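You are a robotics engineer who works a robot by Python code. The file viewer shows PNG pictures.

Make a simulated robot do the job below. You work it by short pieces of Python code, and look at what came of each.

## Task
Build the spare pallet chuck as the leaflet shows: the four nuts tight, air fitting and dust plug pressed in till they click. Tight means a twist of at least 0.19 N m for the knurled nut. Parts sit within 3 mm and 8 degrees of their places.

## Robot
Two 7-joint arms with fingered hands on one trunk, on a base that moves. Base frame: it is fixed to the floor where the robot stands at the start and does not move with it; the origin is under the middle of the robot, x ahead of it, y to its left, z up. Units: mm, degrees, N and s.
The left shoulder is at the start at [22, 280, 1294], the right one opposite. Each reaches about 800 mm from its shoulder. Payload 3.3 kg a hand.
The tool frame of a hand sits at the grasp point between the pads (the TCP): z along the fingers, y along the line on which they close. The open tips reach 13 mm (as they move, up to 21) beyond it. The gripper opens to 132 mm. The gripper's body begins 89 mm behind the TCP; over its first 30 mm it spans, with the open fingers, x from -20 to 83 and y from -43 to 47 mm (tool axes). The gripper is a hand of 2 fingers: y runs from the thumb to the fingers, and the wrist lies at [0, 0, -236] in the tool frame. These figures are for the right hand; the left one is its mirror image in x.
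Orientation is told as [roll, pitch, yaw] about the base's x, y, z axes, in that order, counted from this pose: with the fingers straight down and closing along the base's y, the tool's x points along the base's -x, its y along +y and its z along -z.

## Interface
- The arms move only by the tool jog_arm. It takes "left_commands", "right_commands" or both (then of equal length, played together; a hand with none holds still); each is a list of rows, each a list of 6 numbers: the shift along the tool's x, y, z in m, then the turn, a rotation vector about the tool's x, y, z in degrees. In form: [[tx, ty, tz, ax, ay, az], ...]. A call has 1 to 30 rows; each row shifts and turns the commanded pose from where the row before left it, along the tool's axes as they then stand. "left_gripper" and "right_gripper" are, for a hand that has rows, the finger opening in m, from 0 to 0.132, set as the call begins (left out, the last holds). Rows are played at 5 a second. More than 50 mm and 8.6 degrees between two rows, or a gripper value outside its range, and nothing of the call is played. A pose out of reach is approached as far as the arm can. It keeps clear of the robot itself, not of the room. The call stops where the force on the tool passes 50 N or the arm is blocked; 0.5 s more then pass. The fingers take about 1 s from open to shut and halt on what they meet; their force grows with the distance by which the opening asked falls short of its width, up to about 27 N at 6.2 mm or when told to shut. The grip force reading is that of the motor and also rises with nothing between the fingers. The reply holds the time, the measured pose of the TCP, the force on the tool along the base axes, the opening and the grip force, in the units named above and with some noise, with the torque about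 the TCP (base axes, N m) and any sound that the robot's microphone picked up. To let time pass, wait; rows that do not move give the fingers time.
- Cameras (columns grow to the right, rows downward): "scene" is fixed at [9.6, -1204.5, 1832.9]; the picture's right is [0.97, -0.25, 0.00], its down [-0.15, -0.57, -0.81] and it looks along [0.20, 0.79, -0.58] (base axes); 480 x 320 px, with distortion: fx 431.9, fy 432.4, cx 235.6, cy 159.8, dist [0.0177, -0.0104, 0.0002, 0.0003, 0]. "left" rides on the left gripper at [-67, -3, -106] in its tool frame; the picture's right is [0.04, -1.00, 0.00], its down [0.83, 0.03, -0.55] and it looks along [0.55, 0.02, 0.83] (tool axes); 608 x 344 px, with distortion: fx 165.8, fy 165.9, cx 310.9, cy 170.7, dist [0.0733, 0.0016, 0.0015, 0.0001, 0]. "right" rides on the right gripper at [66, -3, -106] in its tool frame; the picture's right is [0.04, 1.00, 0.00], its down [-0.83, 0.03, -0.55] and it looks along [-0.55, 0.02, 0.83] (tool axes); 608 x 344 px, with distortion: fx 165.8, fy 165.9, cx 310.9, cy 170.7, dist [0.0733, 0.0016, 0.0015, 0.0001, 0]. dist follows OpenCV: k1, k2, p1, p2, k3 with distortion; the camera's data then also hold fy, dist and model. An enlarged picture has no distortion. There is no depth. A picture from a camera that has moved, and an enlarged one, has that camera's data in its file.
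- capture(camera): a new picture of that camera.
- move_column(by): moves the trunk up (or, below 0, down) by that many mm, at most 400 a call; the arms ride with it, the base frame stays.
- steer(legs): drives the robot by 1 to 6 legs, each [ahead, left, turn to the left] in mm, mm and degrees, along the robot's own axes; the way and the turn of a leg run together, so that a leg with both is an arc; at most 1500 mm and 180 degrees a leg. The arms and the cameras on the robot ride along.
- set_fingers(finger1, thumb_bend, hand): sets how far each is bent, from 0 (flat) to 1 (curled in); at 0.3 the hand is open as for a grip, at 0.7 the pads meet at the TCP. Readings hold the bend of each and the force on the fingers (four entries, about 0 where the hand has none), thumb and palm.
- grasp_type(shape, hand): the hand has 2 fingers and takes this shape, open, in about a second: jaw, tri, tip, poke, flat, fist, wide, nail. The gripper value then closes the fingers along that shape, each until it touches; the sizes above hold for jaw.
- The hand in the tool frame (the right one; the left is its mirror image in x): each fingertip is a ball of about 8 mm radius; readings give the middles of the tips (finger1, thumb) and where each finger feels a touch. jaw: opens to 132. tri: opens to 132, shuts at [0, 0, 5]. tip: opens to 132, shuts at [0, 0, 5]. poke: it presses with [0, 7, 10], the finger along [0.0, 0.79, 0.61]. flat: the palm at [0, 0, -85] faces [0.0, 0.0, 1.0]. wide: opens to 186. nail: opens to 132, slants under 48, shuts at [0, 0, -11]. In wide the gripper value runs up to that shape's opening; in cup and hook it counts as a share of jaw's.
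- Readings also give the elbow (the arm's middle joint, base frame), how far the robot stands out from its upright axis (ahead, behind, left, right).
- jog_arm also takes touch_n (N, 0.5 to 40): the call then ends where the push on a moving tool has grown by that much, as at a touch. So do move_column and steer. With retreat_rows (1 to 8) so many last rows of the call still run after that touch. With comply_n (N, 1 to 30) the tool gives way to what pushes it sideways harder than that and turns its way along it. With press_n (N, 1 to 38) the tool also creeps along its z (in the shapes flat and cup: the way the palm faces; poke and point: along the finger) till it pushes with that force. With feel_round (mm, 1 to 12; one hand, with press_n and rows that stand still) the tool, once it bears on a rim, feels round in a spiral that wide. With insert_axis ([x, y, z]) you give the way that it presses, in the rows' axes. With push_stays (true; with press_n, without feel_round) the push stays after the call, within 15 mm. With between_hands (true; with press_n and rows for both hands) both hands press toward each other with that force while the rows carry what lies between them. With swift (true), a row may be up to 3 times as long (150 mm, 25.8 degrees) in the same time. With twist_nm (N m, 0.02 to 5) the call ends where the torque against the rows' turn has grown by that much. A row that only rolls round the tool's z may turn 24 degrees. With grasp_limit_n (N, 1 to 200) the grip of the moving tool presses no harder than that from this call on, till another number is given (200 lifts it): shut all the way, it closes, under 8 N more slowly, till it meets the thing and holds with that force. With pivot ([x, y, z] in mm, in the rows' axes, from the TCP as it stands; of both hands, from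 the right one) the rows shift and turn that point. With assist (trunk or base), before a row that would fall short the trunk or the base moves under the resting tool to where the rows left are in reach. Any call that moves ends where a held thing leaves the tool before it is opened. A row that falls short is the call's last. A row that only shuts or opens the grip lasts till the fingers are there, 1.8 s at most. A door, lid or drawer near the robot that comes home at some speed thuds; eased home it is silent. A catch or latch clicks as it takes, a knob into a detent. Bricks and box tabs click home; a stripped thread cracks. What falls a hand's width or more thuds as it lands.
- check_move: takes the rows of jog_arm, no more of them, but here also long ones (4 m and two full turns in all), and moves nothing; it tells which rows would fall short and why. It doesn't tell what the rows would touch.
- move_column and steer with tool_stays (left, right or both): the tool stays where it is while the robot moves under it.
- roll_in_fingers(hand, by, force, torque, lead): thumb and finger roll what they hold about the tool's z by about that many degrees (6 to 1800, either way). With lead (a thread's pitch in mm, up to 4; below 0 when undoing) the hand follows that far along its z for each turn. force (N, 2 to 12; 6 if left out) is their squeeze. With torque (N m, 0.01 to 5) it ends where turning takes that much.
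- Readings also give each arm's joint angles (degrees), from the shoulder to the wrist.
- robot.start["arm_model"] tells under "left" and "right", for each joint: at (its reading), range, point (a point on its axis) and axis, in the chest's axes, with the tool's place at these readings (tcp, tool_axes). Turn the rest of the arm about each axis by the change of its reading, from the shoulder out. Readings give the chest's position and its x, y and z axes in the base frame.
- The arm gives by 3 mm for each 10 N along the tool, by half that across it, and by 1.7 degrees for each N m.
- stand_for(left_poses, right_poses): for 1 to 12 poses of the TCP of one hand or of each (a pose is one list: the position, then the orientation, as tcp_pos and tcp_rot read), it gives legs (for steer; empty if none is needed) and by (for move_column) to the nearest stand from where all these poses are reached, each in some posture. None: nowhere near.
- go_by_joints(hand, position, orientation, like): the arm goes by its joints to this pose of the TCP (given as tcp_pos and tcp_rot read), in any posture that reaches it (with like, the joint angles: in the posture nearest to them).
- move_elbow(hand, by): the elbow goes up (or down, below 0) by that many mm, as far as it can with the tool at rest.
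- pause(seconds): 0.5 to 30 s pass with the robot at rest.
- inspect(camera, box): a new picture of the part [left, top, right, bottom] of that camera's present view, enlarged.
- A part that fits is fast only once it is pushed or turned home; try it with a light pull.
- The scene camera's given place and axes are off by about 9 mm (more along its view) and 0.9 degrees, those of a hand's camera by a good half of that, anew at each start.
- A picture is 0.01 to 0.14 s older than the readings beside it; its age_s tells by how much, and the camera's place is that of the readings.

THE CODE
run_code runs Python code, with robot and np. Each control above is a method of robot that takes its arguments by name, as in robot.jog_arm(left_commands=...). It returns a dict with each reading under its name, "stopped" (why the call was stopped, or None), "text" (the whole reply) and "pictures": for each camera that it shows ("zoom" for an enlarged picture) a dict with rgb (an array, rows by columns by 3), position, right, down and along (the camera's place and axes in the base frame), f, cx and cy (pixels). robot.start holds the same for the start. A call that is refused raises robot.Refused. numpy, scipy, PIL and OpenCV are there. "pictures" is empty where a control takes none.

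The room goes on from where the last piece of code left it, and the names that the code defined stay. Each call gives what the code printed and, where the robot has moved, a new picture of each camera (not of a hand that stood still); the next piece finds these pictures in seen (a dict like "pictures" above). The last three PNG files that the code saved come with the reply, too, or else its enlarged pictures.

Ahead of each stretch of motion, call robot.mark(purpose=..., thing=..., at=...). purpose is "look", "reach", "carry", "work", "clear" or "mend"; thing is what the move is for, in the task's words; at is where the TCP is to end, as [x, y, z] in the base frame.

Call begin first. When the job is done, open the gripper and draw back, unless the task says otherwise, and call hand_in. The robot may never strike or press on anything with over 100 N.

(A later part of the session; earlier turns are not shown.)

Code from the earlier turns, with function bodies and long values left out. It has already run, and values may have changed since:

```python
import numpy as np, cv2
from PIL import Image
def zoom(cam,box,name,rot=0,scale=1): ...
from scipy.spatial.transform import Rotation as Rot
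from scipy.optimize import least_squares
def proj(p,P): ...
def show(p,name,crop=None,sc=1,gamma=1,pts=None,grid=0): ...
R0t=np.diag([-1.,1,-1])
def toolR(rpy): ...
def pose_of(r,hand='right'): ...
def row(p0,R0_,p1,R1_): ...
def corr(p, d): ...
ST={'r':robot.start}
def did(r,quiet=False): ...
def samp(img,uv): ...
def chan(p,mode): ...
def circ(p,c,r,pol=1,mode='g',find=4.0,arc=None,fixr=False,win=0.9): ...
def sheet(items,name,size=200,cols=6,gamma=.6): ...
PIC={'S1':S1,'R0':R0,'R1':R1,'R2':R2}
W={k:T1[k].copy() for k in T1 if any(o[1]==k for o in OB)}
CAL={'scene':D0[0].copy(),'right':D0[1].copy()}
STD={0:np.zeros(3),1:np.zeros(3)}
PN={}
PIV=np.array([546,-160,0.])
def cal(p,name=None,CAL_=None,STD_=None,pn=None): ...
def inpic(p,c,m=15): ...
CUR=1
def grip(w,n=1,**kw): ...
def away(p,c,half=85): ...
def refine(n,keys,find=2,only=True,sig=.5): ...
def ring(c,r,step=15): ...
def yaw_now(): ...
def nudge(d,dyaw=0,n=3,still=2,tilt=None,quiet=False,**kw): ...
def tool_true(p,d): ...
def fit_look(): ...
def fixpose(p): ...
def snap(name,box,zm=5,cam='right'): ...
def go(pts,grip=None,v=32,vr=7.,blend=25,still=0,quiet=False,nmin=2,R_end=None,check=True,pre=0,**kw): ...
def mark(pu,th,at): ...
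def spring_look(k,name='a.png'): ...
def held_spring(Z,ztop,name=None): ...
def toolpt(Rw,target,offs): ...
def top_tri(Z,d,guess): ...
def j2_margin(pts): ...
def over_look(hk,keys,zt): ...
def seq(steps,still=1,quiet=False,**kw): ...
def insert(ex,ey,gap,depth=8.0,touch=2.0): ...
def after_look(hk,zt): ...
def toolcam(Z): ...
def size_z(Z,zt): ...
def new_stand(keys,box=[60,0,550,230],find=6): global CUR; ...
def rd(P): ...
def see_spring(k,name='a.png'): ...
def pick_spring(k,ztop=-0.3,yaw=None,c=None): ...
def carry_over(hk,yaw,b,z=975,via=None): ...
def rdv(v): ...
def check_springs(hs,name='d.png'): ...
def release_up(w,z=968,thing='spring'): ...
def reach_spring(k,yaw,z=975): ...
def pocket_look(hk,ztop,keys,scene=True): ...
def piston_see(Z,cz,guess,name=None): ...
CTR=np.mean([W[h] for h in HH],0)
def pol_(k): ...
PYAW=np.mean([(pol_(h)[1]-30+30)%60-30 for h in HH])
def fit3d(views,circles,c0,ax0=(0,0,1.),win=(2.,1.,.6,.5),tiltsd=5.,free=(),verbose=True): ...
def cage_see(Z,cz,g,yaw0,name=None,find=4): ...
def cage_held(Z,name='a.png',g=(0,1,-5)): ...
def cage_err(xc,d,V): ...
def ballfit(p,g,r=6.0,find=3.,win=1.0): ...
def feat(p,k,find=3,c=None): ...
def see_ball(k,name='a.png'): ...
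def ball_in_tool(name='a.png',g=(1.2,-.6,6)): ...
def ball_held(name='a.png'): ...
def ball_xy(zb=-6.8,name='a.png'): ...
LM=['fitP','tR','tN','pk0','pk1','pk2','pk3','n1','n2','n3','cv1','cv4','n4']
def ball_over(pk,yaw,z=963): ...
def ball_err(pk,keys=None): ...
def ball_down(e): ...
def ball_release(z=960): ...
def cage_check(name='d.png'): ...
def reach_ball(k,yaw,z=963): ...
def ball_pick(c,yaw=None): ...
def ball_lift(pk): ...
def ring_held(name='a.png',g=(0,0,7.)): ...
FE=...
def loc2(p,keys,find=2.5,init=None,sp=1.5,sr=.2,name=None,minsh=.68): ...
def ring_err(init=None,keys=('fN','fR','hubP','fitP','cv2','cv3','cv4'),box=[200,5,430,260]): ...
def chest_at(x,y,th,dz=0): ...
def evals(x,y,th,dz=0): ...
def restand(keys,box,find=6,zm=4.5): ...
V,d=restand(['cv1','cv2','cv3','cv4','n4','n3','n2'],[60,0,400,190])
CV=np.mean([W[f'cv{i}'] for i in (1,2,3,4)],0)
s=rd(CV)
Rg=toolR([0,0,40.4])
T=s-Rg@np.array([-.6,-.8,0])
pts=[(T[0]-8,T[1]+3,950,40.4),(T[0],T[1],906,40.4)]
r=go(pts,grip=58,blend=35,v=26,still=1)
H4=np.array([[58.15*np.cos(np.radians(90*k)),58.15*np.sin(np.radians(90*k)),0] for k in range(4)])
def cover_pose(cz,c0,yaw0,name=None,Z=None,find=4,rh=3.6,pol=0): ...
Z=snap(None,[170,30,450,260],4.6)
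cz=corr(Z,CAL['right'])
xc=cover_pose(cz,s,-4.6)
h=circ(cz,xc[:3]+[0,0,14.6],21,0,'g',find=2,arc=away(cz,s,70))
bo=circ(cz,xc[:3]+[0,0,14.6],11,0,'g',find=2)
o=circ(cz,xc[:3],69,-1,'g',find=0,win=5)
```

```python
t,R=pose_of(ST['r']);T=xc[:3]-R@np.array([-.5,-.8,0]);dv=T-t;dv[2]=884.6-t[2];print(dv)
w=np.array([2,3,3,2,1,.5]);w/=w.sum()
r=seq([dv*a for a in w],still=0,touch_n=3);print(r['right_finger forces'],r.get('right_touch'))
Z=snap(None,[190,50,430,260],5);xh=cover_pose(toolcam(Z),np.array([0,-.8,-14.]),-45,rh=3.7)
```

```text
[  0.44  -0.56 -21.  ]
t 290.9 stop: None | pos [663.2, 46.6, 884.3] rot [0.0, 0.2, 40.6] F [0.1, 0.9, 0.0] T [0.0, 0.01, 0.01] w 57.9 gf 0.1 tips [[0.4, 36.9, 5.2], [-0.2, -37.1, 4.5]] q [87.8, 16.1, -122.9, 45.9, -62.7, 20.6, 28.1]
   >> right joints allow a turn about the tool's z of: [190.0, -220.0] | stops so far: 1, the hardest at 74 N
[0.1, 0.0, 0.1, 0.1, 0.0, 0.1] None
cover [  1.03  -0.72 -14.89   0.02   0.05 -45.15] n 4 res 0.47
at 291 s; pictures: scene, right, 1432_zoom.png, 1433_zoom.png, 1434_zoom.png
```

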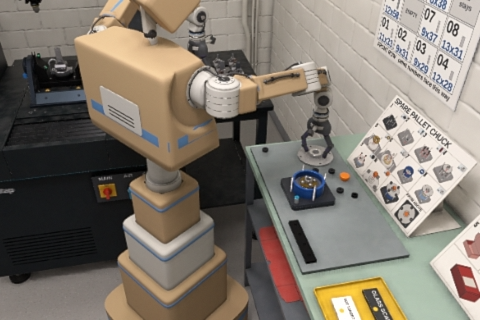

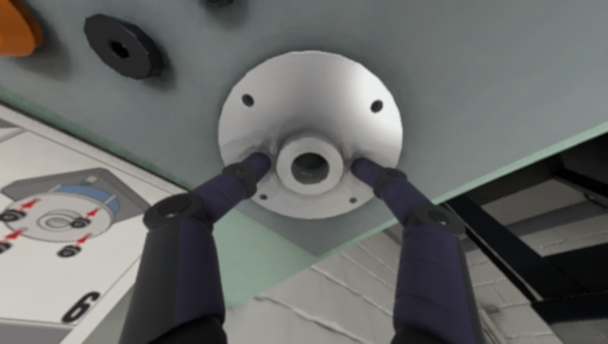

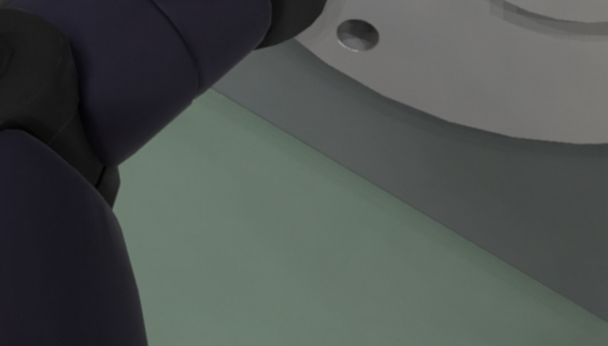

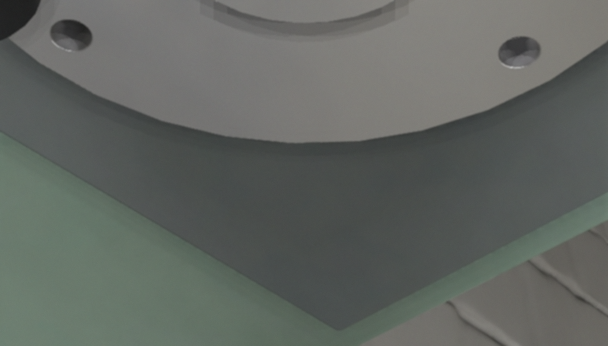

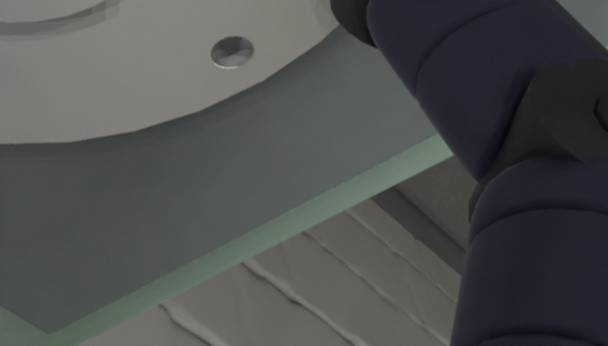

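```python
r=grip(0,1,grasp_limit_n=18);print(r['right_finger forces'],r.get('right_touch'))
def cover_held(g=None,name='a.png'):
    g=xh if g is None else g
    Z=snap(None,[190,50,430,260],5);cz=toolcam(Z);x=cover_pose(cz,g[:3],g[5],rh=3.7,find=3)
    show(Z,name,sc=.7,gamma=.8,pts=proj(cz,np.vstack([ring(q,3.7) for q in cover_pose.G(x,H4)])));return x
xh=cover_held()
assert 38<r['right_gripper_width']<48 and abs(xh[3])<1.5 and abs(xh[4])<1.5
mark('carry','cover',rd(np.r_[CTR[:2],943.5]))
r=seq([(0,0,3),(0,0,6),(0,0,8),(0,0,5)],still=2);print(r['right_finger forces'],r.get('right_touch'),r.get('right_mean force'))
xh=cover_held()
```

```text
t 291.9 stop: None | pos [663.7, 46.9, 883.8] rot [-0.2, 0.1, 40.3] F [1.3, -1.2, 0.9] T [0.0, -0.04, 0.01] w 41.5 gf 17.9 tips [[-0.4, 28.4, 5.5], [-0.5, -29.4, 4.7]] q [87.7, 15.9, -123.0, 45.5, -62.6, 20.7, 28.0]
   >> right joints allow a turn about the tool's z of: [190.0, -220.0] | stops so far: 1, the hardest at 74 N
[8.7, 0.1, 0.0, 0.0, 10.7, 0.0] [[-0.4, 23.4, 5.2], [-0.1, -24.9, 6.8]]
cover [  0.5   -0.67 -14.61   0.11   0.11 -45.11] n 4 res 0.6
t 293.4 stop: None | pos [664.1, 45.6, 906.1] rot [-0.1, 0.2, 40.3] F [1.2, -0.4, -9.5] T [0.0, -0.02, -0.01] w 40.7 gf 17.5 tips [[-0.2, 28.8, 4.9], [0.0, -27.5, 4.7]] q [90.8, 17.7, -121.4, 49.5, -65.3, 19.9, 28.6]
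   >> right joints allow a turn about the tool's z of: [180.0, -220.0] | stops so far: 1, the hardest at 74 N
[16.3, 0.0, 0.0, 0.0, 16.3, 0.0] [[-0.3, 24.2, 4.4], [-0.7, -23.0, 5.1]] [0.02, -0.28, -9.83]
cover [  0.54   0.45 -15.01  -1.59  -0.69 -45.29] n 3 res 0.07
at 293 s; pictures: scene, right, a.png
```

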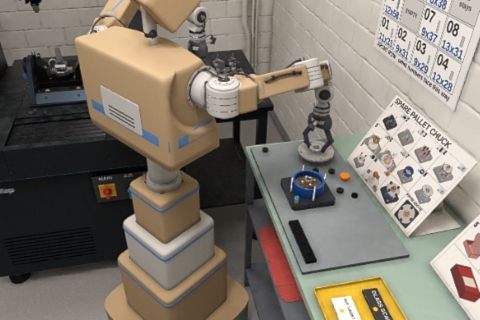

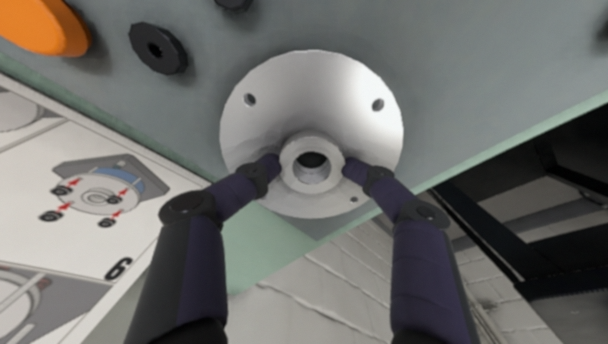

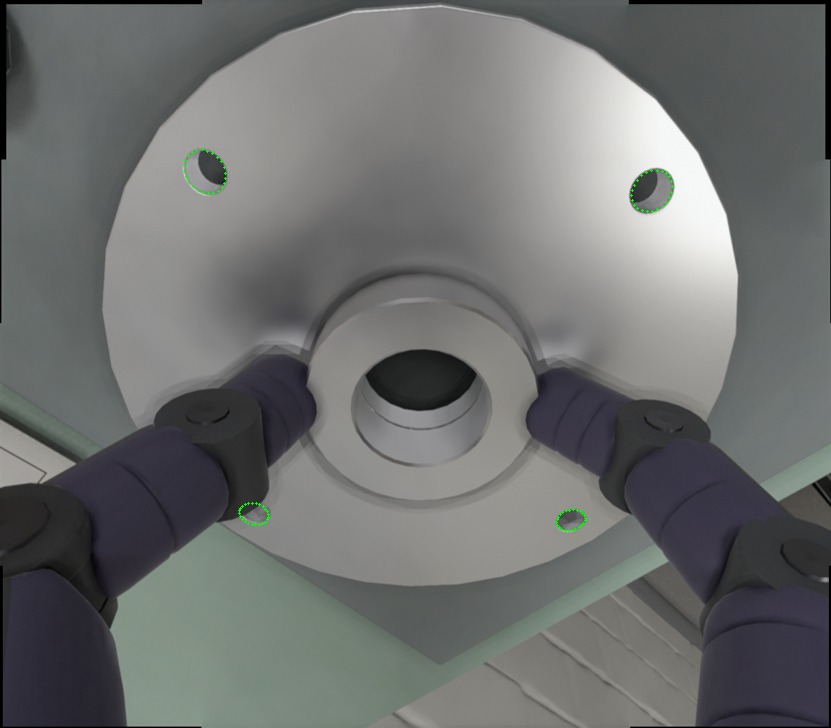

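```python
r=seq([(0,0,1),(0,0,2),(0,0,1)],still=1,grasp_limit_n=24);print(r['right_finger forces'],r.get('right_touch'))
def cover_pose2(cz,x0,rh=3.7,find=2,hub=True,verbose=True):
    x=np.array(x0,float);G=cover_pose.G
    for it in range(2):
        P0=[];UV=[];its=[];sg=[]
        for k in range(4):
            g=G(x,H4)[k]
            if not inpic(cz,g): continue
            cc,r_,e,sh=circ(cz,g,rh,0,'g',find=find if it==0 else .5,win=.45,fixr=True);good=sh>.45;its.append((cz,cc,r_,f'h{k} s{sh:.2f} {"" if good else "BAD"}'))
            if good: P0.append(H4[k]);UV.append(proj(cz,cc)[0]);sg.append(.4 if sh>.7 else .8)
        if hub:
            g=G(x,np.array([[0,0,HUBH]]))[0];cc,r_,e,sh=circ(cz,g,BORE,0,'g',find=1,win=.45,fixr=True);its.append((cz,cc,r_,f'bore s{sh:.2f}'))
            if sh>.5: P0.append([0,0,HUBH]);UV.append(proj(cz,cc)[0]);sg.append(1.2)
        P0=np.array(P0);UV=np.array(UV);sg=np.array(sg)[:,None]
        s=least_squares(lambda y:np.r_[((proj(cz,G(y,P0))-UV)/sg).ravel(),y[3:5]/5],x);x=s.x
    if verbose: print('cover',x,'n',len(P0),'res',np.abs(s.fun[:-2]).max().round(2))
    cover_pose2.its=its;return x
# hub height and bore from the flat picture taken before the grip
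cz=toolcam(Z);x0=np.array([1.03,-.72,-14.89,.02,.05,-45.15])
for hh in (14,14.6,15.2):
    b_=circ(cz,x0[:3]+[0,0,hh],13.7,0,'g',find=1.5,win=.6);h_=circ(cz,x0[:3]+[0,0,hh],23.2,0,'g',find=1.5,arc=away(cz,x0[:3],70));print(hh,b_[0]-x0[:3],b_[1:],h_[0]-x0[:3],h_[1:])
HUBH=14.6;BORE=13.7
def cover_held(name='a.png'):
    Z=snap(None,[190,40,430,260],5);cz=toolcam(Z);x=cover_pose2(cz,xh,hub=False);sheet(cover_pose2.its,'c.png',150,8)
    show(Z,name,sc=.7,gamma=.8,pts=proj(cz,np.vstack([ring(q,3.7) for q in cover_pose.G(x,H4)])));return x
xh=cover_held()
```

```text
t 294.2 stop: None | pos [664.1, 45.5, 910.4] rot [-0.1, 0.1, 40.3] F [-0.2, 0.8, -10.0] T [0.0, 0.01, -0.02] w 40.1 gf 24.1 tips [[0.1, 27.6, 5.2], [0.0, -27.5, 4.7]] q [91.4, 18.1, -121.1, 50.1, -65.8, 19.7, 28.7]
   >> right joints allow a turn about the tool's z of: [170.0, -220.0] | stops so far: 1, the hardest at 74 N
[20.9, 0.1, 0.0, 0.0, 20.9, 0.0] [[-0.1, 23.7, 4.7], [-0.4, -22.6, 6.0]]
14 [-0.27 -0.1  14.  ] (np.float64(13.553951589667946), 0.040542142785056634, np.float64(0.8666666666666667)) [ 0.1  -0.07 14.  ] (np.float64(23.424656891495722), 0.04426213608848731, np.float64(1.0))
14.6 [-0.66 -0.1  14.6 ] (np.float64(13.47220382636676), 0.04034707748948833, np.float64(0.8666666666666667)) [-0.29 -0.08 14.6 ] (np.float64(23.283007519685682), 0.04402363699458283, np.float64(1.0))
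15.2 [-0.48 -0.09 15.2 ] (np.float64(13.89565731846865), 0.08478700223837356, np.float64(0.7222222222222222)) [-0.68 -0.08 15.2 ] (np.float64(23.141356717558526), 0.043790981733882406, np.float64(1.0))
cover [  0.79   0.44 -15.66  -0.61  -0.26 -45.07] n 4 res 1.1
at 294 s; pictures: scene, right, c.png, a.png
```

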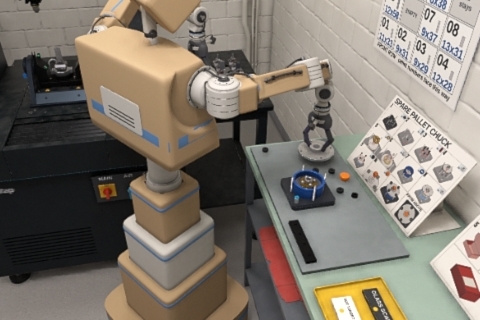

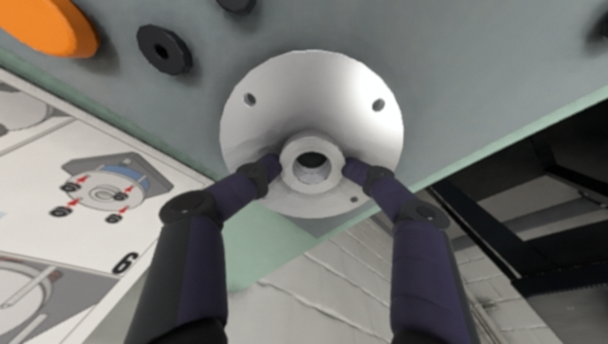

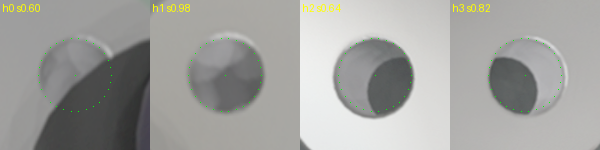

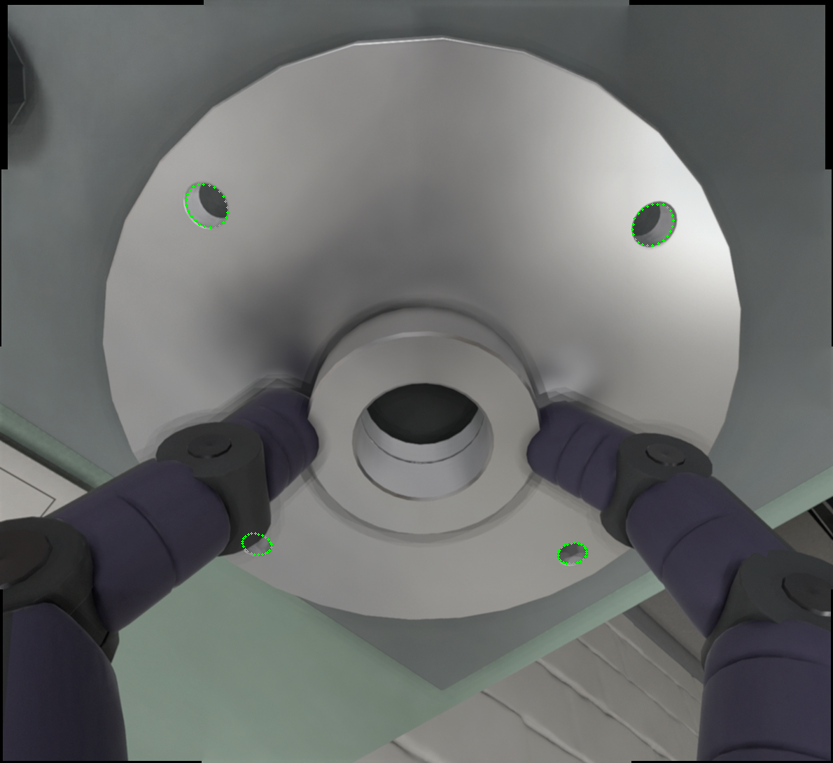

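```python
Zflat=Z;cz=toolcam(Zflat)
COV=[(0,67.73,-1,'g','all'),(14.2,23.35,0,'g','far'),(14.2,13.55,0,'g','near'),(14.2,13.85,0,'g','far')]
xx,aa,P=fit3d([cz],COV,x0[:3],win=(1,.6,.5),free=(0,1,2,3),tiltsd=.001);print(xx)
p,R=pose_of(ST['r']);yaw=PYAW-STD[CUR][2]+45.1;Rg=toolR([0,0,yaw]);T=rd(CTR)-Rg@(R0t@np.array([.6,.45,0]));print(yaw,T)
pts=[(p[0]-3,p[1]-5,984,41),(T[0],T[1],984,yaw),(T[0],T[1],974,yaw)];print(j2_margin(pts))
r=go(pts,blend=[40,6],v=22,still=2);print(r['right_finger forces'],r.get('right_touch'),r.get('right_mean force'))
V=snap(None,[130,0,480,290],4);show(V,'a.png',gamma=.7,sc=.8,pts=proj(cal(V),list(W.values())))
```

```text
fit [  1.66  -0.8  -16.  ] tilt [-0. -0.] dr [0.66 0.33 0.35 0.53] [(0, 0, 89, 123), (0, 1, 83, 86), (0, 2, 59, 59), (0, 3, 55, 55)]
[  1.66  -0.8  -16.    -0.    -0.     0.66   0.33   0.35   0.53]
42.08007648059443 [ 549.22 -156.11  883.52]
[74, 26, 26]
t 298.8 stop: None | pos [550.2, -157.4, 974.5] rot [0.0, -0.4, 41.9] F [-0.1, 0.6, -9.6] T [0.02, -0.02, -0.07] w 39.9 gf 23.9 tips [[0.1, 27.6, 5.2], [0.0, -27.5, 4.7]] q [111.4, 68.3, -120.4, 121.7, -76.6, 0.4, 42.5]
   >> right joints allow a turn about the tool's z of: [130.0, -210.0] | stops so far: 1, the hardest at 74 N
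[21.1, 0.0, 0.1, 0.1, 20.8, 0.1] [[0.2, 24.4, 5.3], [-0.3, -24.0, 5.5]] [0.01, 0.08, -9.54]
at 299 s; pictures: scene, right, a.png
```

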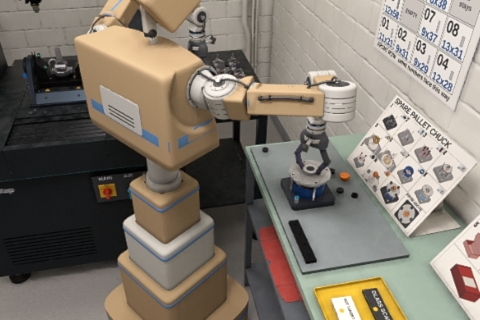

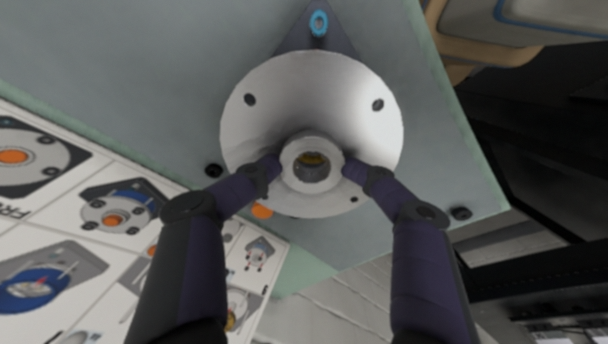

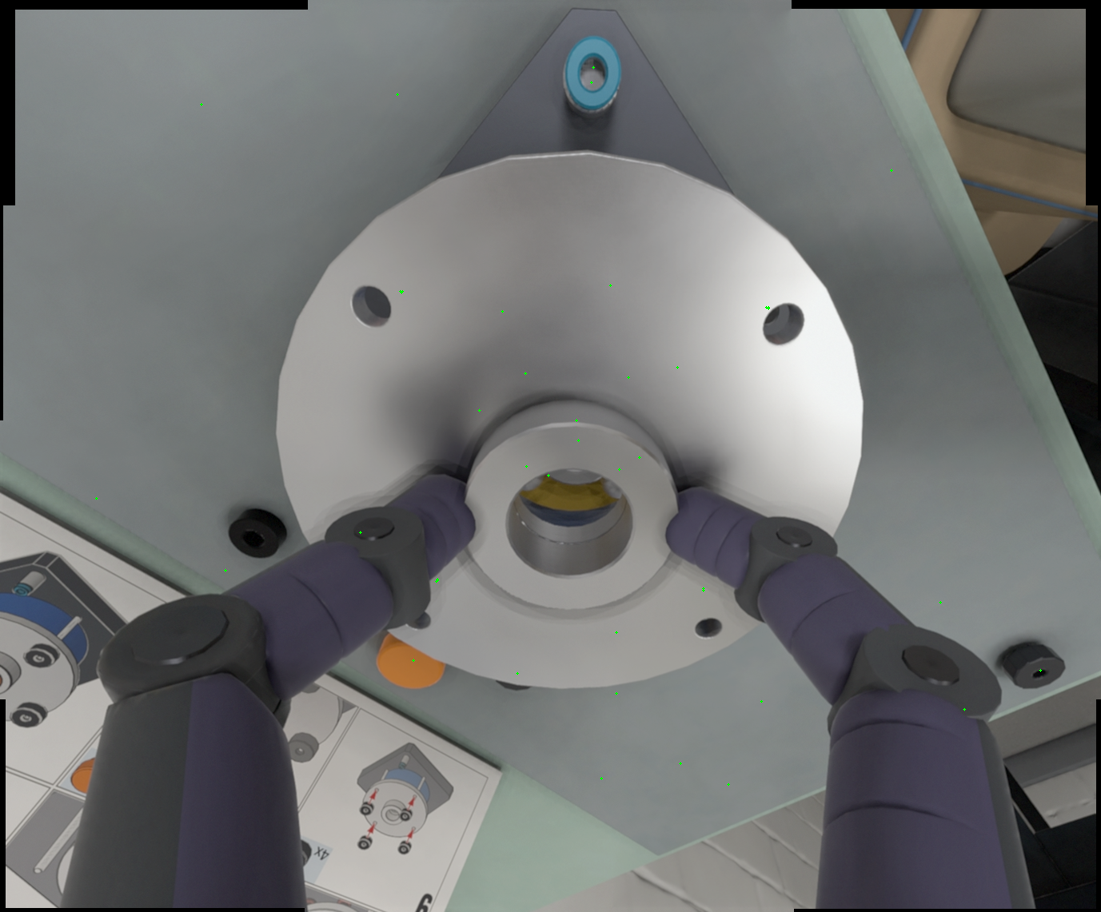

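```python
def rigid_fit(p,model,x,free_r=False,fixpose_=False,win=(1.2,.7,.45,.4),prior=None):
    """model: list of [centre(3), r, pol, kind]; x: xyz, rx, ry, yaw"""
    G=cover_pose.G;x=np.array(x,float);dr=np.zeros(len(model));im=chan(p,'g')
    def pts(x,dr,i,ex=0):
        c,r,pol,kind=model[i];th=np.radians(np.arange(0,360,6 if r<5 else 3.));U=np.c_[np.cos(th),np.sin(th),0*th]
        return G(x,np.array(c)+U*(r+dr[i]+ex))
    for w in win:
        D=[]
        for i,(c,r,pol,kind) in enumerate(model):
            P=pts(x,dr,i);U=(pts(x,dr,i,1)-P);uv=proj(p,P);T=np.roll(uv,-1,0)-np.roll(uv,1,0);N=np.c_[T[:,1],-T[:,0]];N/=np.linalg.norm(N,axis=1)[:,None]
            N*=np.sign(((proj(p,P+U*.1)-uv)*N).sum(1))[:,None];vd=P-p['position'];s=(vd[:,:2]*U[:,:2]).sum(1)/np.linalg.norm(vd,axis=1)
            m={'all':s>-9,'far':s>.06,'near':s<-.06}[kind];h_,w_=p['rgb'].shape[:2];m&=(uv[:,0]>12)&(uv[:,0]<w_-12)&(uv[:,1]>12)&(uv[:,1]<h_-12)
            mmpp=np.linalg.norm(vd,axis=1).mean()/p['f'];ww=max(w/mmpp,2.);ds=np.linspace(-ww,ww,41)
            Q=(uv[:,None]+N[:,None]*ds[None,:,None]).reshape(-1,2);Nn=np.repeat(N,41,0)
            g=(samp(im,Q+Nn*1.1)-samp(im,Q-Nn*1.1)).reshape(-1,41);g=g*pol if pol else np.abs(g)
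            k=g.argmax(1);gm=g.max(1);Wt=np.clip(g-.6*gm[:,None],0,None);Wt[np.abs(ds[None]-ds[k][:,None])>2]=0;dd=(Wt*ds).sum(1)/(Wt.sum(1)+1e-9)
            m&=(k>0)&(k<40)&(gm>3);D.append((i,np.where(m)[0],(uv+N*dd[:,None])[m],N[m],max(.4,(.2 if r>60 else .08)/mmpp)))
        def res(y):
            xx=x if fixpose_ else y[:6];d_=y[6:] if free_r else dr
            return np.r_[np.concatenate([((proj(p,pts(xx,d_,i)[j])-E)*N).sum(1)/sg for i,j,E,N,sg in D if len(j)]),y[6:]*.01,(y[:6]-x)*1e-3]
        s=least_squares(res,np.r_[x,dr],loss='cauchy',f_scale=1.5)
        if not fixpose_: x=s.x[:6]
        if free_r: dr=s.x[6:]
    print('rigid',x,'dr',dr if free_r else '',[(int((np.abs(((proj(p,pts(x,dr,i)[j])-E)*N).sum(1)/sg)<2).sum()),len(j)) for i,j,E,N,sg in D if len(j)])
    return x,dr,np.vstack([pts(x,dr,i)[::3] for i in range(len(model))])
CM=[[(0,0,0),67.6,-1,'far'],[(0,0,0),67.4,0,'near'],[(0,0,14.2),23.35,0,'far'],[(0,0,14.2),13.55,0,'near'],[(0,0,14.2),13.85,0,'far']]
CM+=[[tuple(h),3.7,1,'near'] for h in H4]+[[tuple(h),3.8,0,'far'] for h in H4]
xf,dr,P=rigid_fit(toolcam(Zflat),CM,x0,free_r=True,fixpose_=True)
CM2=[[c,r+a,pol,k] for (c,r,pol,k),a in zip(CM,dr)]
rn=np.mean([m[1] for m in CM2[5:9]]);rf=np.mean([m[1] for m in CM2[9:]])
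for m in CM2[5:9]: m[1]=rn
for m in CM2[9:]: m[1]=rf
print(rn,rf);xf,_,P=rigid_fit(toolcam(Zflat),CM2,x0)
Z=snap(None,[205,0,480,235],5.5);cz=toolcam(Z);xh,_,P=rigid_fit(cz,CM2,xh);show(Z,'a.png',gamma=.8,sc=.75,pts=proj(cz,P))
FE['fitP']=(2.9,0)
d=loc2(Z,['fitP','n4'],name='c.png')
```

```text
rigid [  1.03  -0.72 -14.89   0.02   0.05 -45.15] dr [ 0.16  0.    0.02  0.3   0.34  0.04  0.12  0.25  0.01 -0.08 -0.02  0.14 -0.04] [(81, 81), (65, 68), (43, 48), (58, 58), (27, 27), (27, 27), (21, 26), (26, 26), (29, 29), (27, 29), (23, 28), (28, 28)]
3.8037933678031317 3.80090081178557
rigid [  1.09  -0.78 -14.98   0.06   0.   -45.13] dr  [(85, 85), (66, 70), (47, 48), (55, 55), (27, 27), (27, 27), (23, 25), (26, 26), (28, 29), (25, 29), (12, 25), (28, 28)]
rigid [  0.68   0.25 -15.77  -0.57  -0.37 -45.16] dr  [(83, 83), (50, 55), (10, 30), (48, 48), (11, 11), (22, 28), (19, 25), (24, 25), (21, 22), (28, 29), (11, 16), (28, 28)]
loc [ 0.36 -1.14 -0.17 -0.08 -0.01  0.04] {'fitP': [0.0, -0.0], 'n4': [0.0, 0.01]}
at 299 s; pictures: a.png, c.png
```

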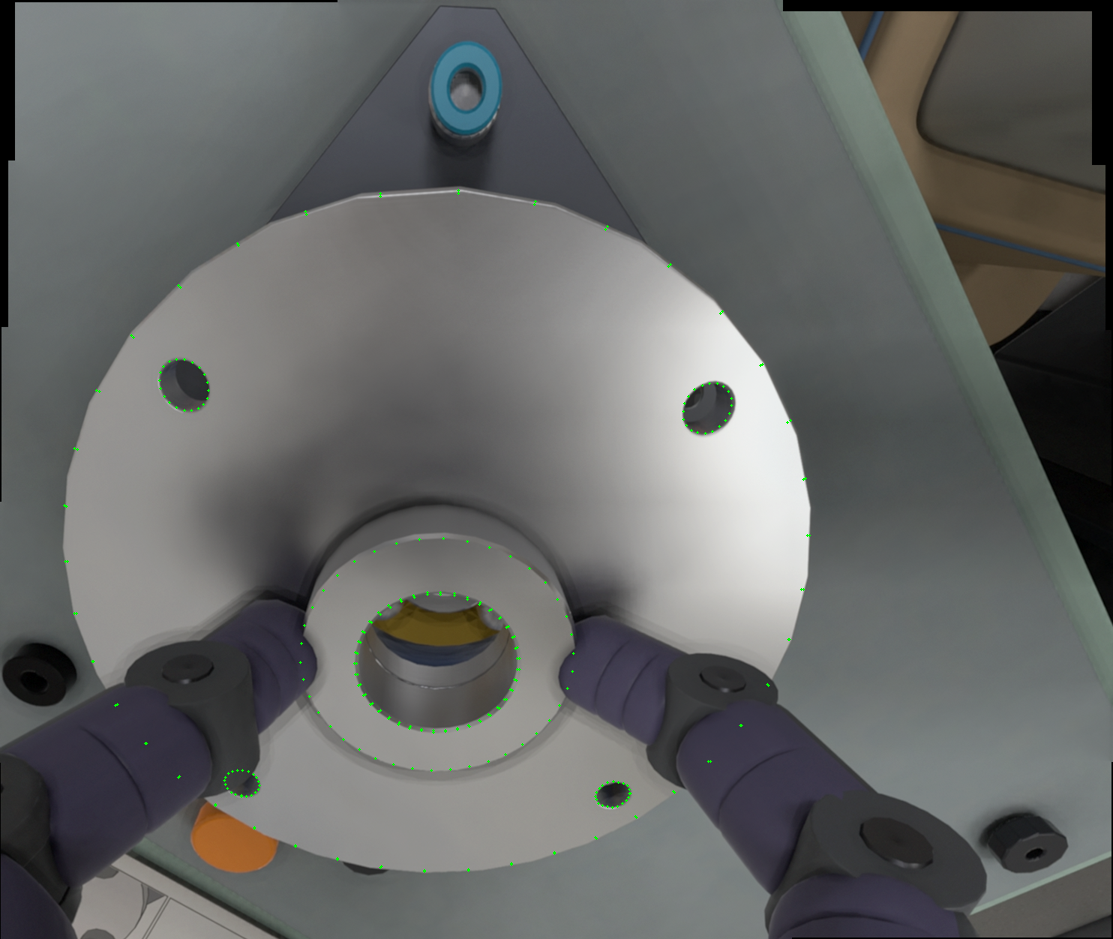

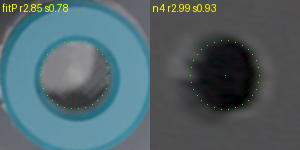

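```python
def cover_err(Z,xh,d):
    t,R=tool_true(Z,d);Rr=R@R0t;G=cover_pose.G
    Hs=t+G(xh,H4-[0,0,7.6])@Rr.T;S4=np.array([W['f'+k] for k in 'FLNR'])
    c=Hs.mean(0);n=Rr@(G(xh,np.array([[0,0,1.]]))[0]-xh[:3])
    E=Hs-S4;yw=np.degrees(np.mean([np.cross(S4[i]-S4.mean(0),E[i]-E.mean(0))[2] for i in range(4)])/58.1**2)
    print('holes-studs',np.round(E,2).tolist(),'\nmean',E.mean(0),'yaw',round(yw,2),'tilt',np.degrees(n[:2]),'true-read',t-Z['tcp'][0]);return E.mean(0),yw,np.degrees(n[:2])
e,yw,tl=cover_err(Z,xh,d)
# the same with the fitting's place as it showed in the last picture that also showed the studs
c7=cal(PIC['R7'],None,pn=PN['R7']);print(circ(c7,W['fitP'],2.9,0,'g',find=1,win=.5)[0]-W['fitP'],circ(c7,W['fitP'],6.6,0,'g',find=1,win=.8))
c=cal(Z,None,pn=d);print(circ(c,W['fitP'],6.6,0,'g',find=1,win=.8))
```

```text
holes-studs [[0.29, -2.11, 9.06], [0.47, -1.85, 8.22], [0.23, -1.67, 7.23], [0.04, -1.93, 8.07]] 
mean [ 0.26 -1.89  8.14] yaw -0.21 tilt [-0.91 -0.03] true-read [-0.63  0.98 -0.59]
[0.14 0.22 0.  ] (array([ 487.05, -210.45,  907.62]), np.float64(6.823336177301018), 0.06542543863483925, np.float64(0.9444444444444444))
(array([ 487.09, -210.72,  907.62]), np.float64(6.67101408783833), 0.0731708080010149, np.float64(0.7777777777777778))
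at 299 s; pictures: none, as the robot has not moved
```

```python
r=nudge(rdv([0.1,1.7,-5.2]),dyaw=.21,tilt=[0,.85],n=3,still=1)
def cover_look(d0):
    global xh
    Z=snap(None,[205,0,480,235],5.5);cz=toolcam(Z);xh,_,P=rigid_fit(cz,CM2,xh)
    d=loc2(Z,['fitP','n4'],init=d0);c=cal(Z,None,pn=d);print(circ(c,W['fitP'],6.6,0,'g',find=1,win=.8)[0]-[487.05,-210.45,907.62])
    out=cover_err(Z,xh,d);ims=[]
    for k in 'RN':
        uv=proj(c,W['f'+k])[0];ims.append(show(Z,'t.png',crop=[uv[0]-60,uv[1]-60,uv[0]+60,uv[1]+60],sc=4,gamma=.7,pts=proj(c,ring(W['f'+k],2.1))))
    im=Image.new('RGB',(960,480));im.paste(ims[0],(0,0));im.paste(ims[1],(480,0));im.save('a.png')
    return out+(d,)
e,yw,tl,d=cover_look(d)
```

```text
t 299.7 stop: None | pos [548.1, -154.2, 969.2] rot [0.3, 0.6, 42.4] F [-0.7, -0.2, -9.5] T [0.0, -0.01, -0.02] w 39.9 gf 24.3 tips [[0.1, 27.6, 5.2], [0.0, -27.5, 4.7]] q [110.9, 67.0, -121.6, 120.4, -75.4, 0.9, 41.9]
   >> right joints allow a turn about the tool's z of: [130.0, -210.0] | stops so far: 1, the hardest at 74 N
rigid [  0.59   0.24 -15.78  -0.57  -0.08 -45.16] dr  [(85, 85), (50, 56), (15, 39), (49, 49), (11, 11), (25, 28), (20, 25), (25, 26), (21, 21), (22, 29), (9, 14), (28, 28)]
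loc [-1.36 -0.58 -0.16 -0.04  0.08  0.02] {'fitP': [-0.0, 0.0], 'n4': [-0.0, 0.0]}
[ 0.04 -0.2   0.  ]
holes-studs [[-0.52, 0.29, 3.03], [-0.83, 0.11, 2.53], [-0.65, -0.19, 3.33], [-0.34, -0.01, 3.82]] 
mean [-0.58  0.05  3.18] yaw 0.24 tilt [0.18 0.63] true-read [ 1.08 -0.   -0.24]
at 300 s; pictures: scene, right, t.png, a.png
```

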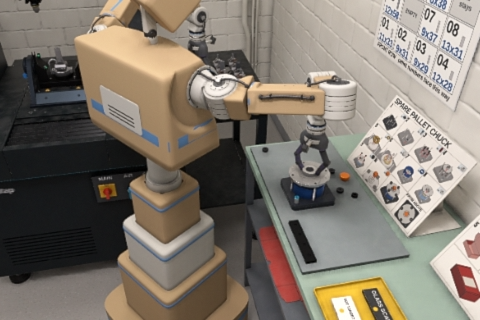

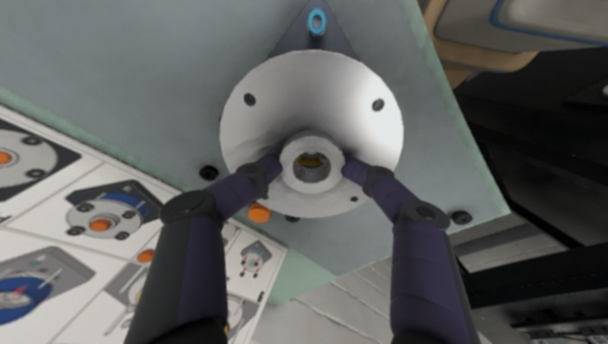

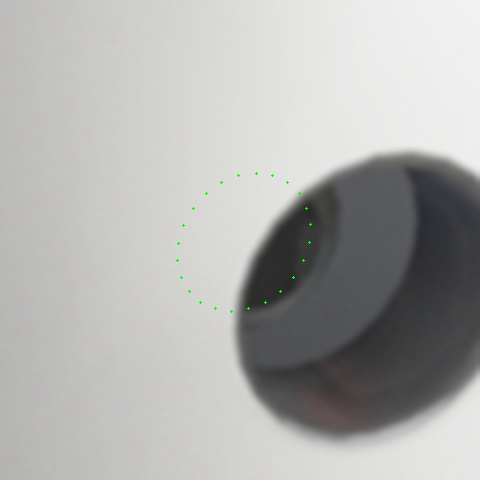

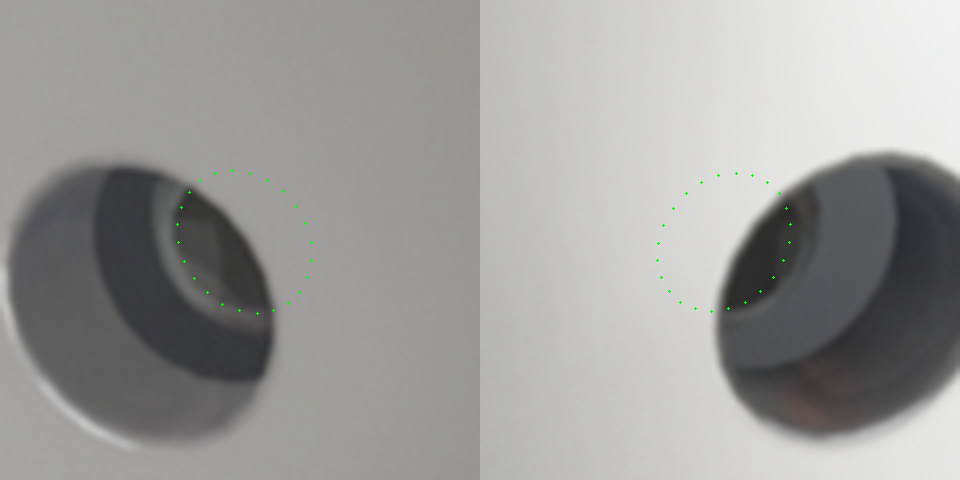

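```python
p,R=pose_of(ST['r']);rows=[];z0=p[2]
st=[((.3,-.15,-.6),(.22,0,-.1)),((.3,-.15,-.6),(.22,0,-.1))]+[((0,0,-a),(0,0,0)) for a in [1,1,1,1,1.5,2,3,3,3,2.5,1.5,1,1,1,1,1,1]]
for dv,rv in st:
    R1=Rot.from_rotvec(np.radians(rv)).as_matrix()@R;rows.append([float(a) for a in row(p,R,p+np.array(dv),R1)]);p=p+np.array(dv);R=R1
r=did(robot.jog_arm(right_commands=rows+[[0]*6],touch_n=7));print(z0-r['right_tcp_pos'][2],r['right_finger forces'],r.get('right_touch'))
e,yw,tl,d=cover_look(d)
```

```text
t 303.6 stop: stopped in row 17 (right hand): the force on the tool changed by as much as was asked; the commanded pose now lies on the row's line, as far along as the tool got | pos [548.4, -156.0, 946.8] rot [0.6, 0.1, 42.2] F [0.0, -1.0, -7.5] T [-0.02, 0.0, 0.01] w 39.9 gf 24.0 tips [[0.1, 27.6, 5.2], [0.0, -27.5, 4.7]] q [106.8, 67.0, -122.2, 118.8, -71.7, -2.2, 40.2]
   >> right joints allow a turn about the tool's z of: [130.0, -210.0] | stops so far: 1, the hardest at 74 N | stopped in row 17 (right hand): the force on the tool changed by as much as was asked; the commanded pose now lies on the row's line, as far along as the tool got
22.40000000000009 [22.2, 0.1, 0.1, 0.1, 22.6, 0.0] [[0.0, 23.8, 4.7], [0.1, -23.6, 4.8]]
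rigid [  0.51   0.1  -15.57  -0.64  -0.32 -45.14] dr  [(80, 80), (51, 56), (12, 45), (51, 51), (8, 9), (22, 28), (22, 25), (20, 24), (8, 15), (6, 19), (0, 15), (7, 12)]
loc [-0.42 -0.06  0.29 -0.01 -0.08  0.18] {'fitP': [-0.01, 0.0], 'n4': [0.01, 0.01]}
[ 0.01 -0.24  0.  ]
holes-studs [[-0.44, 0.05, -18.86], [-0.78, -0.17, -18.95], [-0.57, -0.5, -19.26], [-0.23, -0.29, -19.16]] 
mean [ -0.5   -0.23 -19.06] yaw 0.27 tilt [-0.2  -0.09] true-read [ 0.73  1.42 -0.29]
at 304 s; pictures: scene, right, t.png, a.png
```

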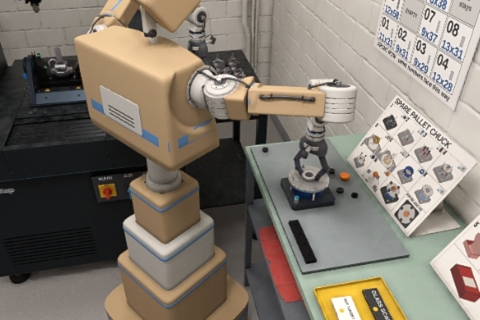

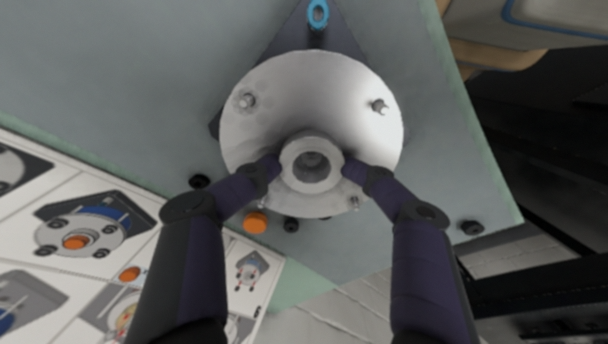

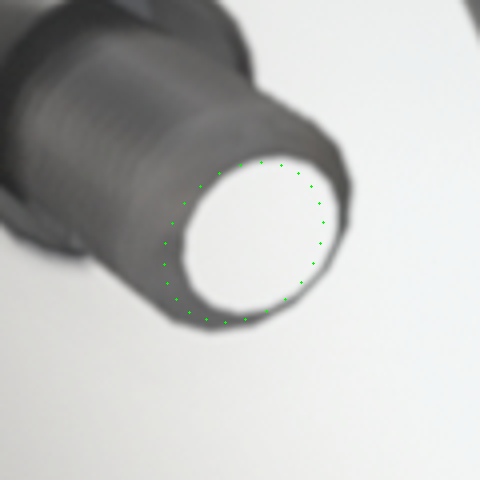

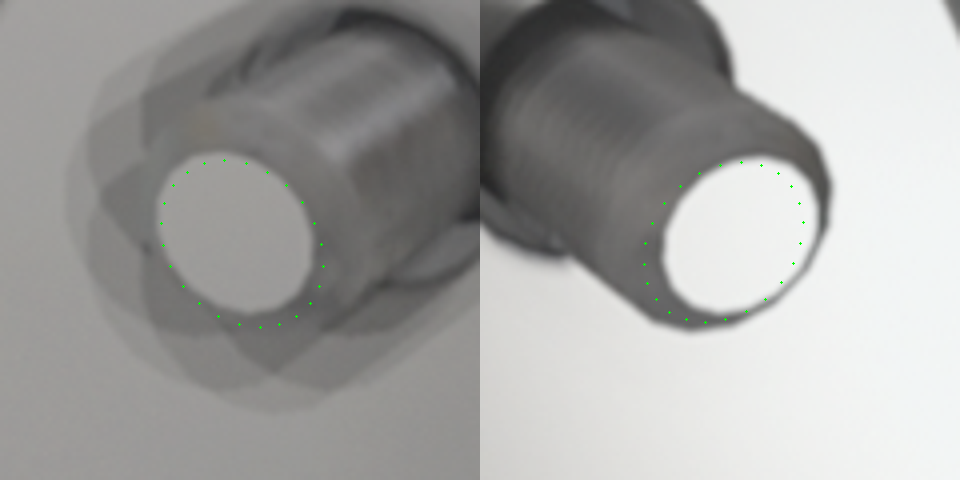

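```python
r=seq([(0,0,-.9)]*3,still=2);print(r.get('right_mean force'),r['right_finger forces'])
```

```text
t 304.7 stop: None | pos [551.2, -155.0, 945.6] rot [0.6, 0.1, 42.2] F [-0.7, -0.2, -1.4] T [0.01, -0.02, 0.0] w 40.1 gf 23.7 tips [[0.1, 27.6, 5.2], [0.0, -27.5, 4.7]] q [106.5, 66.9, -122.2, 118.4, -71.5, -2.2, 40.0]
   >> right joints allow a turn about the tool's z of: [130.0, -210.0] | stops so far: 1, the hardest at 74 N
[-0.39, -0.44, -2.14] [23.1, 0.0, 0.0, 0.0, 22.9, 0.0]
at 305 s; pictures: scene
```

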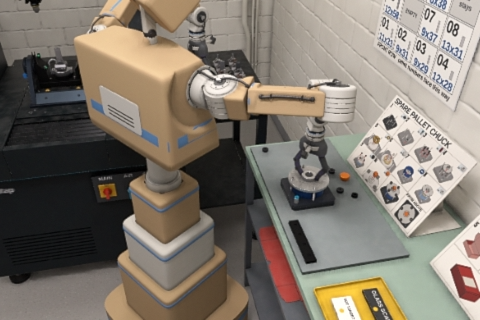

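```python
p,_=pose_of(ST['r']);mark('clear','cover',[p[0],p[1],975])
r=go([(p[0],p[1],975,yaw_now())],grip=56,pre=3,v=14,still=1)
Z=snap(None,[205,0,480,235],5.5)
d=loc2(Z,['fitP','n4','fN','fR','fF','fL','n1','n2','n3'],name='c.png');c=cal(Z,None,pn=d);PIC['R9']=Z;PN['R9']=d
xc,_,P=rigid_fit(c,CM2[:9],np.r_[CTR[:2],929.5,0,0,PYAW],win=(1.5,1,.7,.45,.4));show(Z,'a.png',gamma=.8,sc=.75,pts=proj(c,P));print(xc[:3]-CTR)
zoom('scene',[268,155,348,215],'b.png',scale=2)
```

```text
t 308.8 stop: None | pos [549.9, -154.6, 973.1] rot [0.6, 0.2, 42.4] F [-0.6, 0.0, -0.3] T [0.0, 0.02, 0.02] w 56.3 gf 0.1 tips [[0.3, 35.7, 5.1], [0.2, -37.0, 5.3]] q [110.5, 68.0, -119.8, 120.3, -76.4, 1.3, 41.1]
   >> right joints allow a turn about the tool's z of: [130.0, -210.0] | stops so far: 1, the hardest at 74 N
loc [-1.06 -1.9   0.02  0.2  -0.12  0.03] {'fitP': [0.34, 0.27], 'n4': [-0.04, 0.02], 'fN': [-0.13, -0.02], 'fR': [-0.06, -0.02], 'fF': [0.12, 0.07], 'fL': [0.02, 0.29], 'n2': [0.0, -0.2], 'n3': [-0.1, -0.45]}
rigid [ 549.67 -153.57  930.46    0.09   -0.07   -2.64] dr  [(85, 85), (64, 69), (19, 46), (43, 43), (13, 26), (26, 28), (15, 25), (19, 24)]
[-0.17  0.26 47.94]
at 309 s; pictures: scene, right, c.png, a.png, b.png
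```

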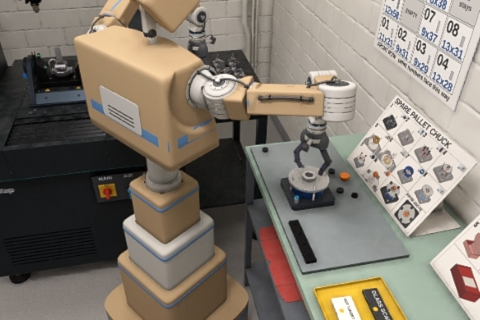

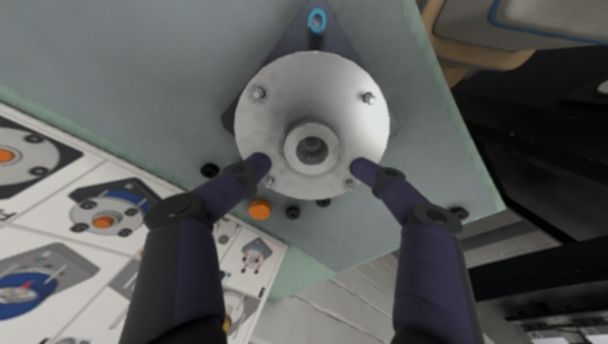

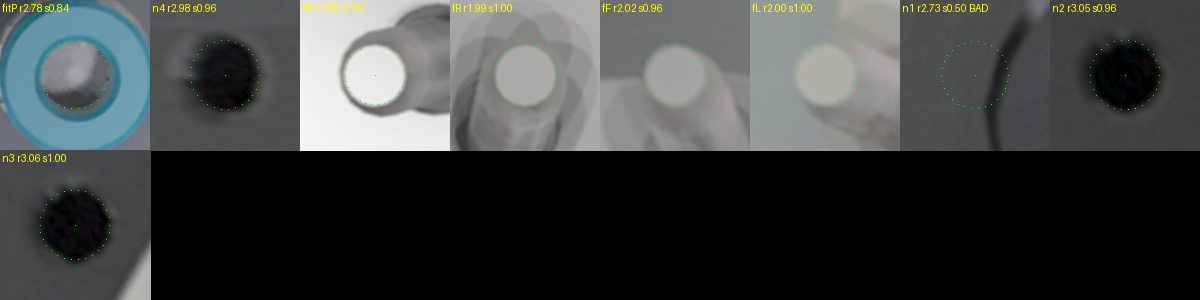

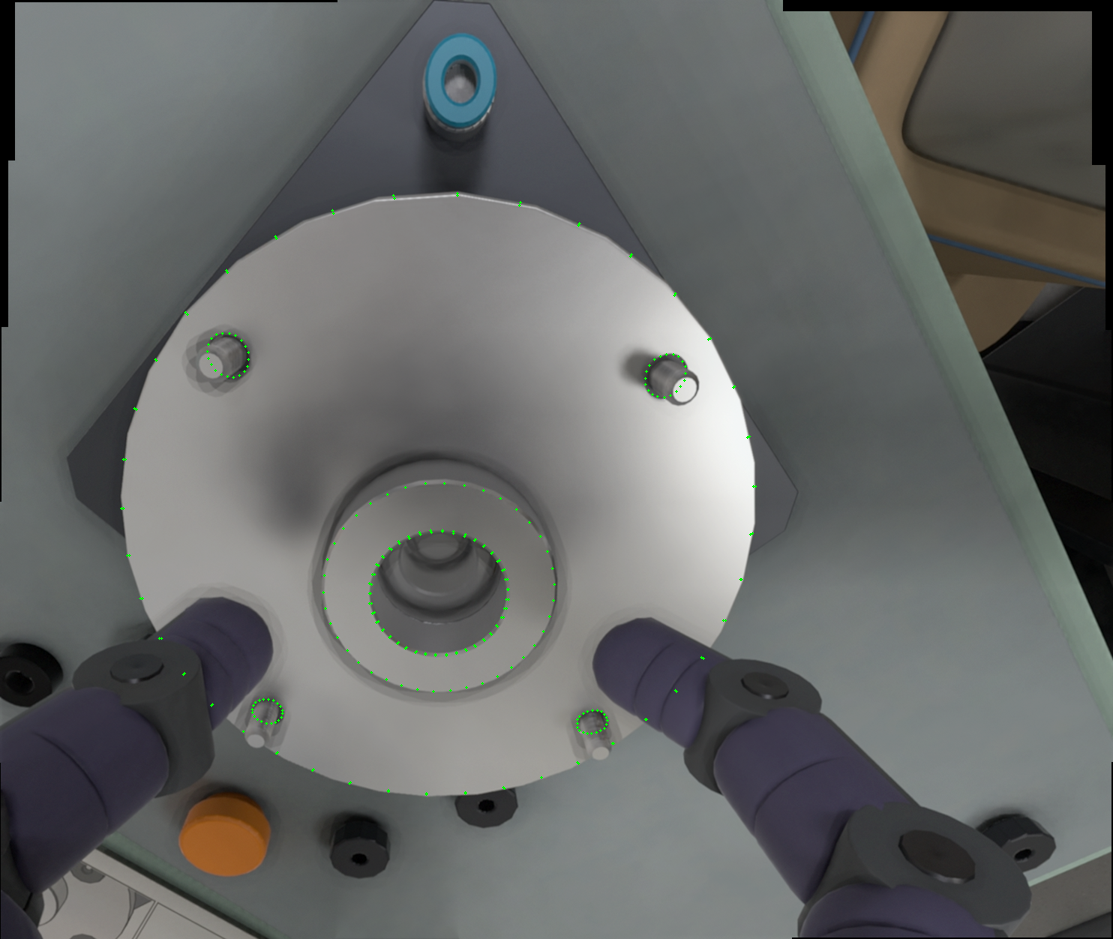

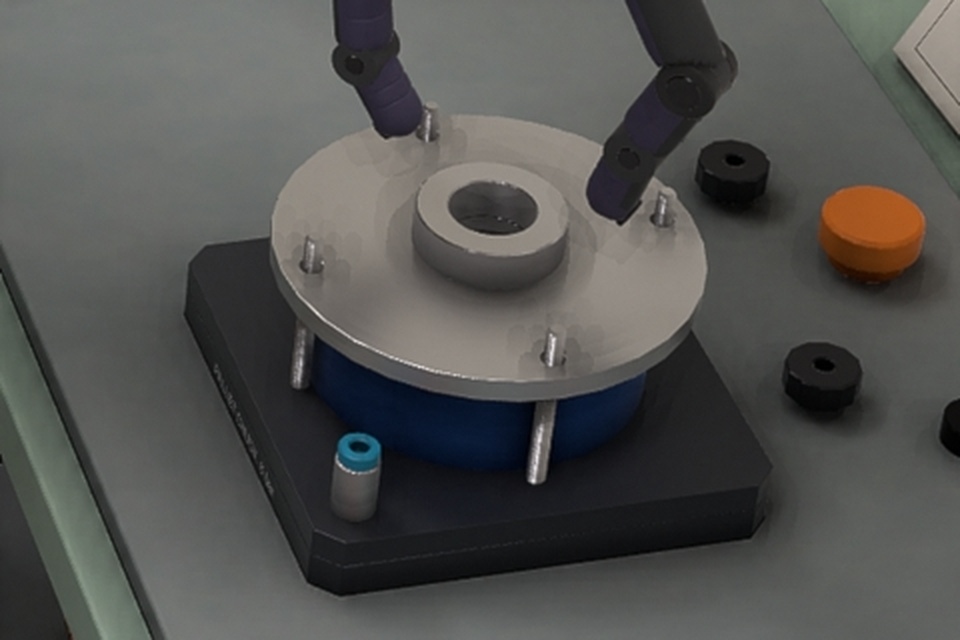

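```python
W['bore']=np.r_[xc[:2],xc[2]+14.2];FE['bore']=(13.85,0);COVZ=xc[2]
def reach_nut(k,yaw,z=975,zh=899,w=36):
    p,_=pose_of(ST['r']);s=rd(W[k]);T=s-toolR([0,0,yaw])@np.array([-1.,-.6,0]);mark('reach','knurled nut',[T[0],T[1],876.5])
    pts=[(T[0],T[1],z,yaw),(T[0],T[1],zh,yaw)]
    if p[2]<z-6: pts=[(p[0],p[1],z,yaw_now())]+pts
    mg=j2_margin(pts);print(mg);assert min(mg)>=14
    return go(pts,grip=w,blend=[8,22][-len(pts)+1:],v=26,still=1)
r=reach_nut('n1',-3)
Z=snap(None,[255,100,370,200],6);cz=corr(Z,CAL['right']);g=rd(W['n1'])
h=circ(cz,g,3.05,1,'g',find=4,win=.5);o=circ(cz,h[0],11.5,0,'g',find=0,win=1.5,arc=away(cz,g,70));print(g,h,o)
show(Z,'a.png',gamma=.5,sc=1.3,pts=proj(cz,np.vstack([ring(h[0],h[1]),ring(o[0],o[1])])))
zoom('scene',[325,165,365,205],'b.png',scale=2)
```

```text
[35, 37]
t 311.4 stop: None | pos [662.4, -176.0, 898.5] rot [-0.3, -0.4, -3.2] F [-0.3, 0.0, -1.0] T [0.02, 0.02, -0.03] w 35.9 gf 0.0 tips [[0.0, 26.8, 4.9], [-0.6, -26.0, 4.6]] q [93.5, 58.2, -119.6, 80.6, -63.5, 5.2, 59.4]
   >> right joints allow a turn about the tool's z of: [120.0, -240.0] | stops so far: 1, the hardest at 74 N
[ 663.27 -176.19  875.56] (array([ 664.19, -175.23,  875.56]), np.float64(3.1233103021177127), 0.0464606341251511, np.float64(0.9888888888888889)) (array([ 664.05, -175.22,  875.56]), np.float64(11.819975778635303), 0.08446951902134968, np.float64(0.7659574468085106))
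at 311 s; pictures: scene, right, a.png, b.png
```

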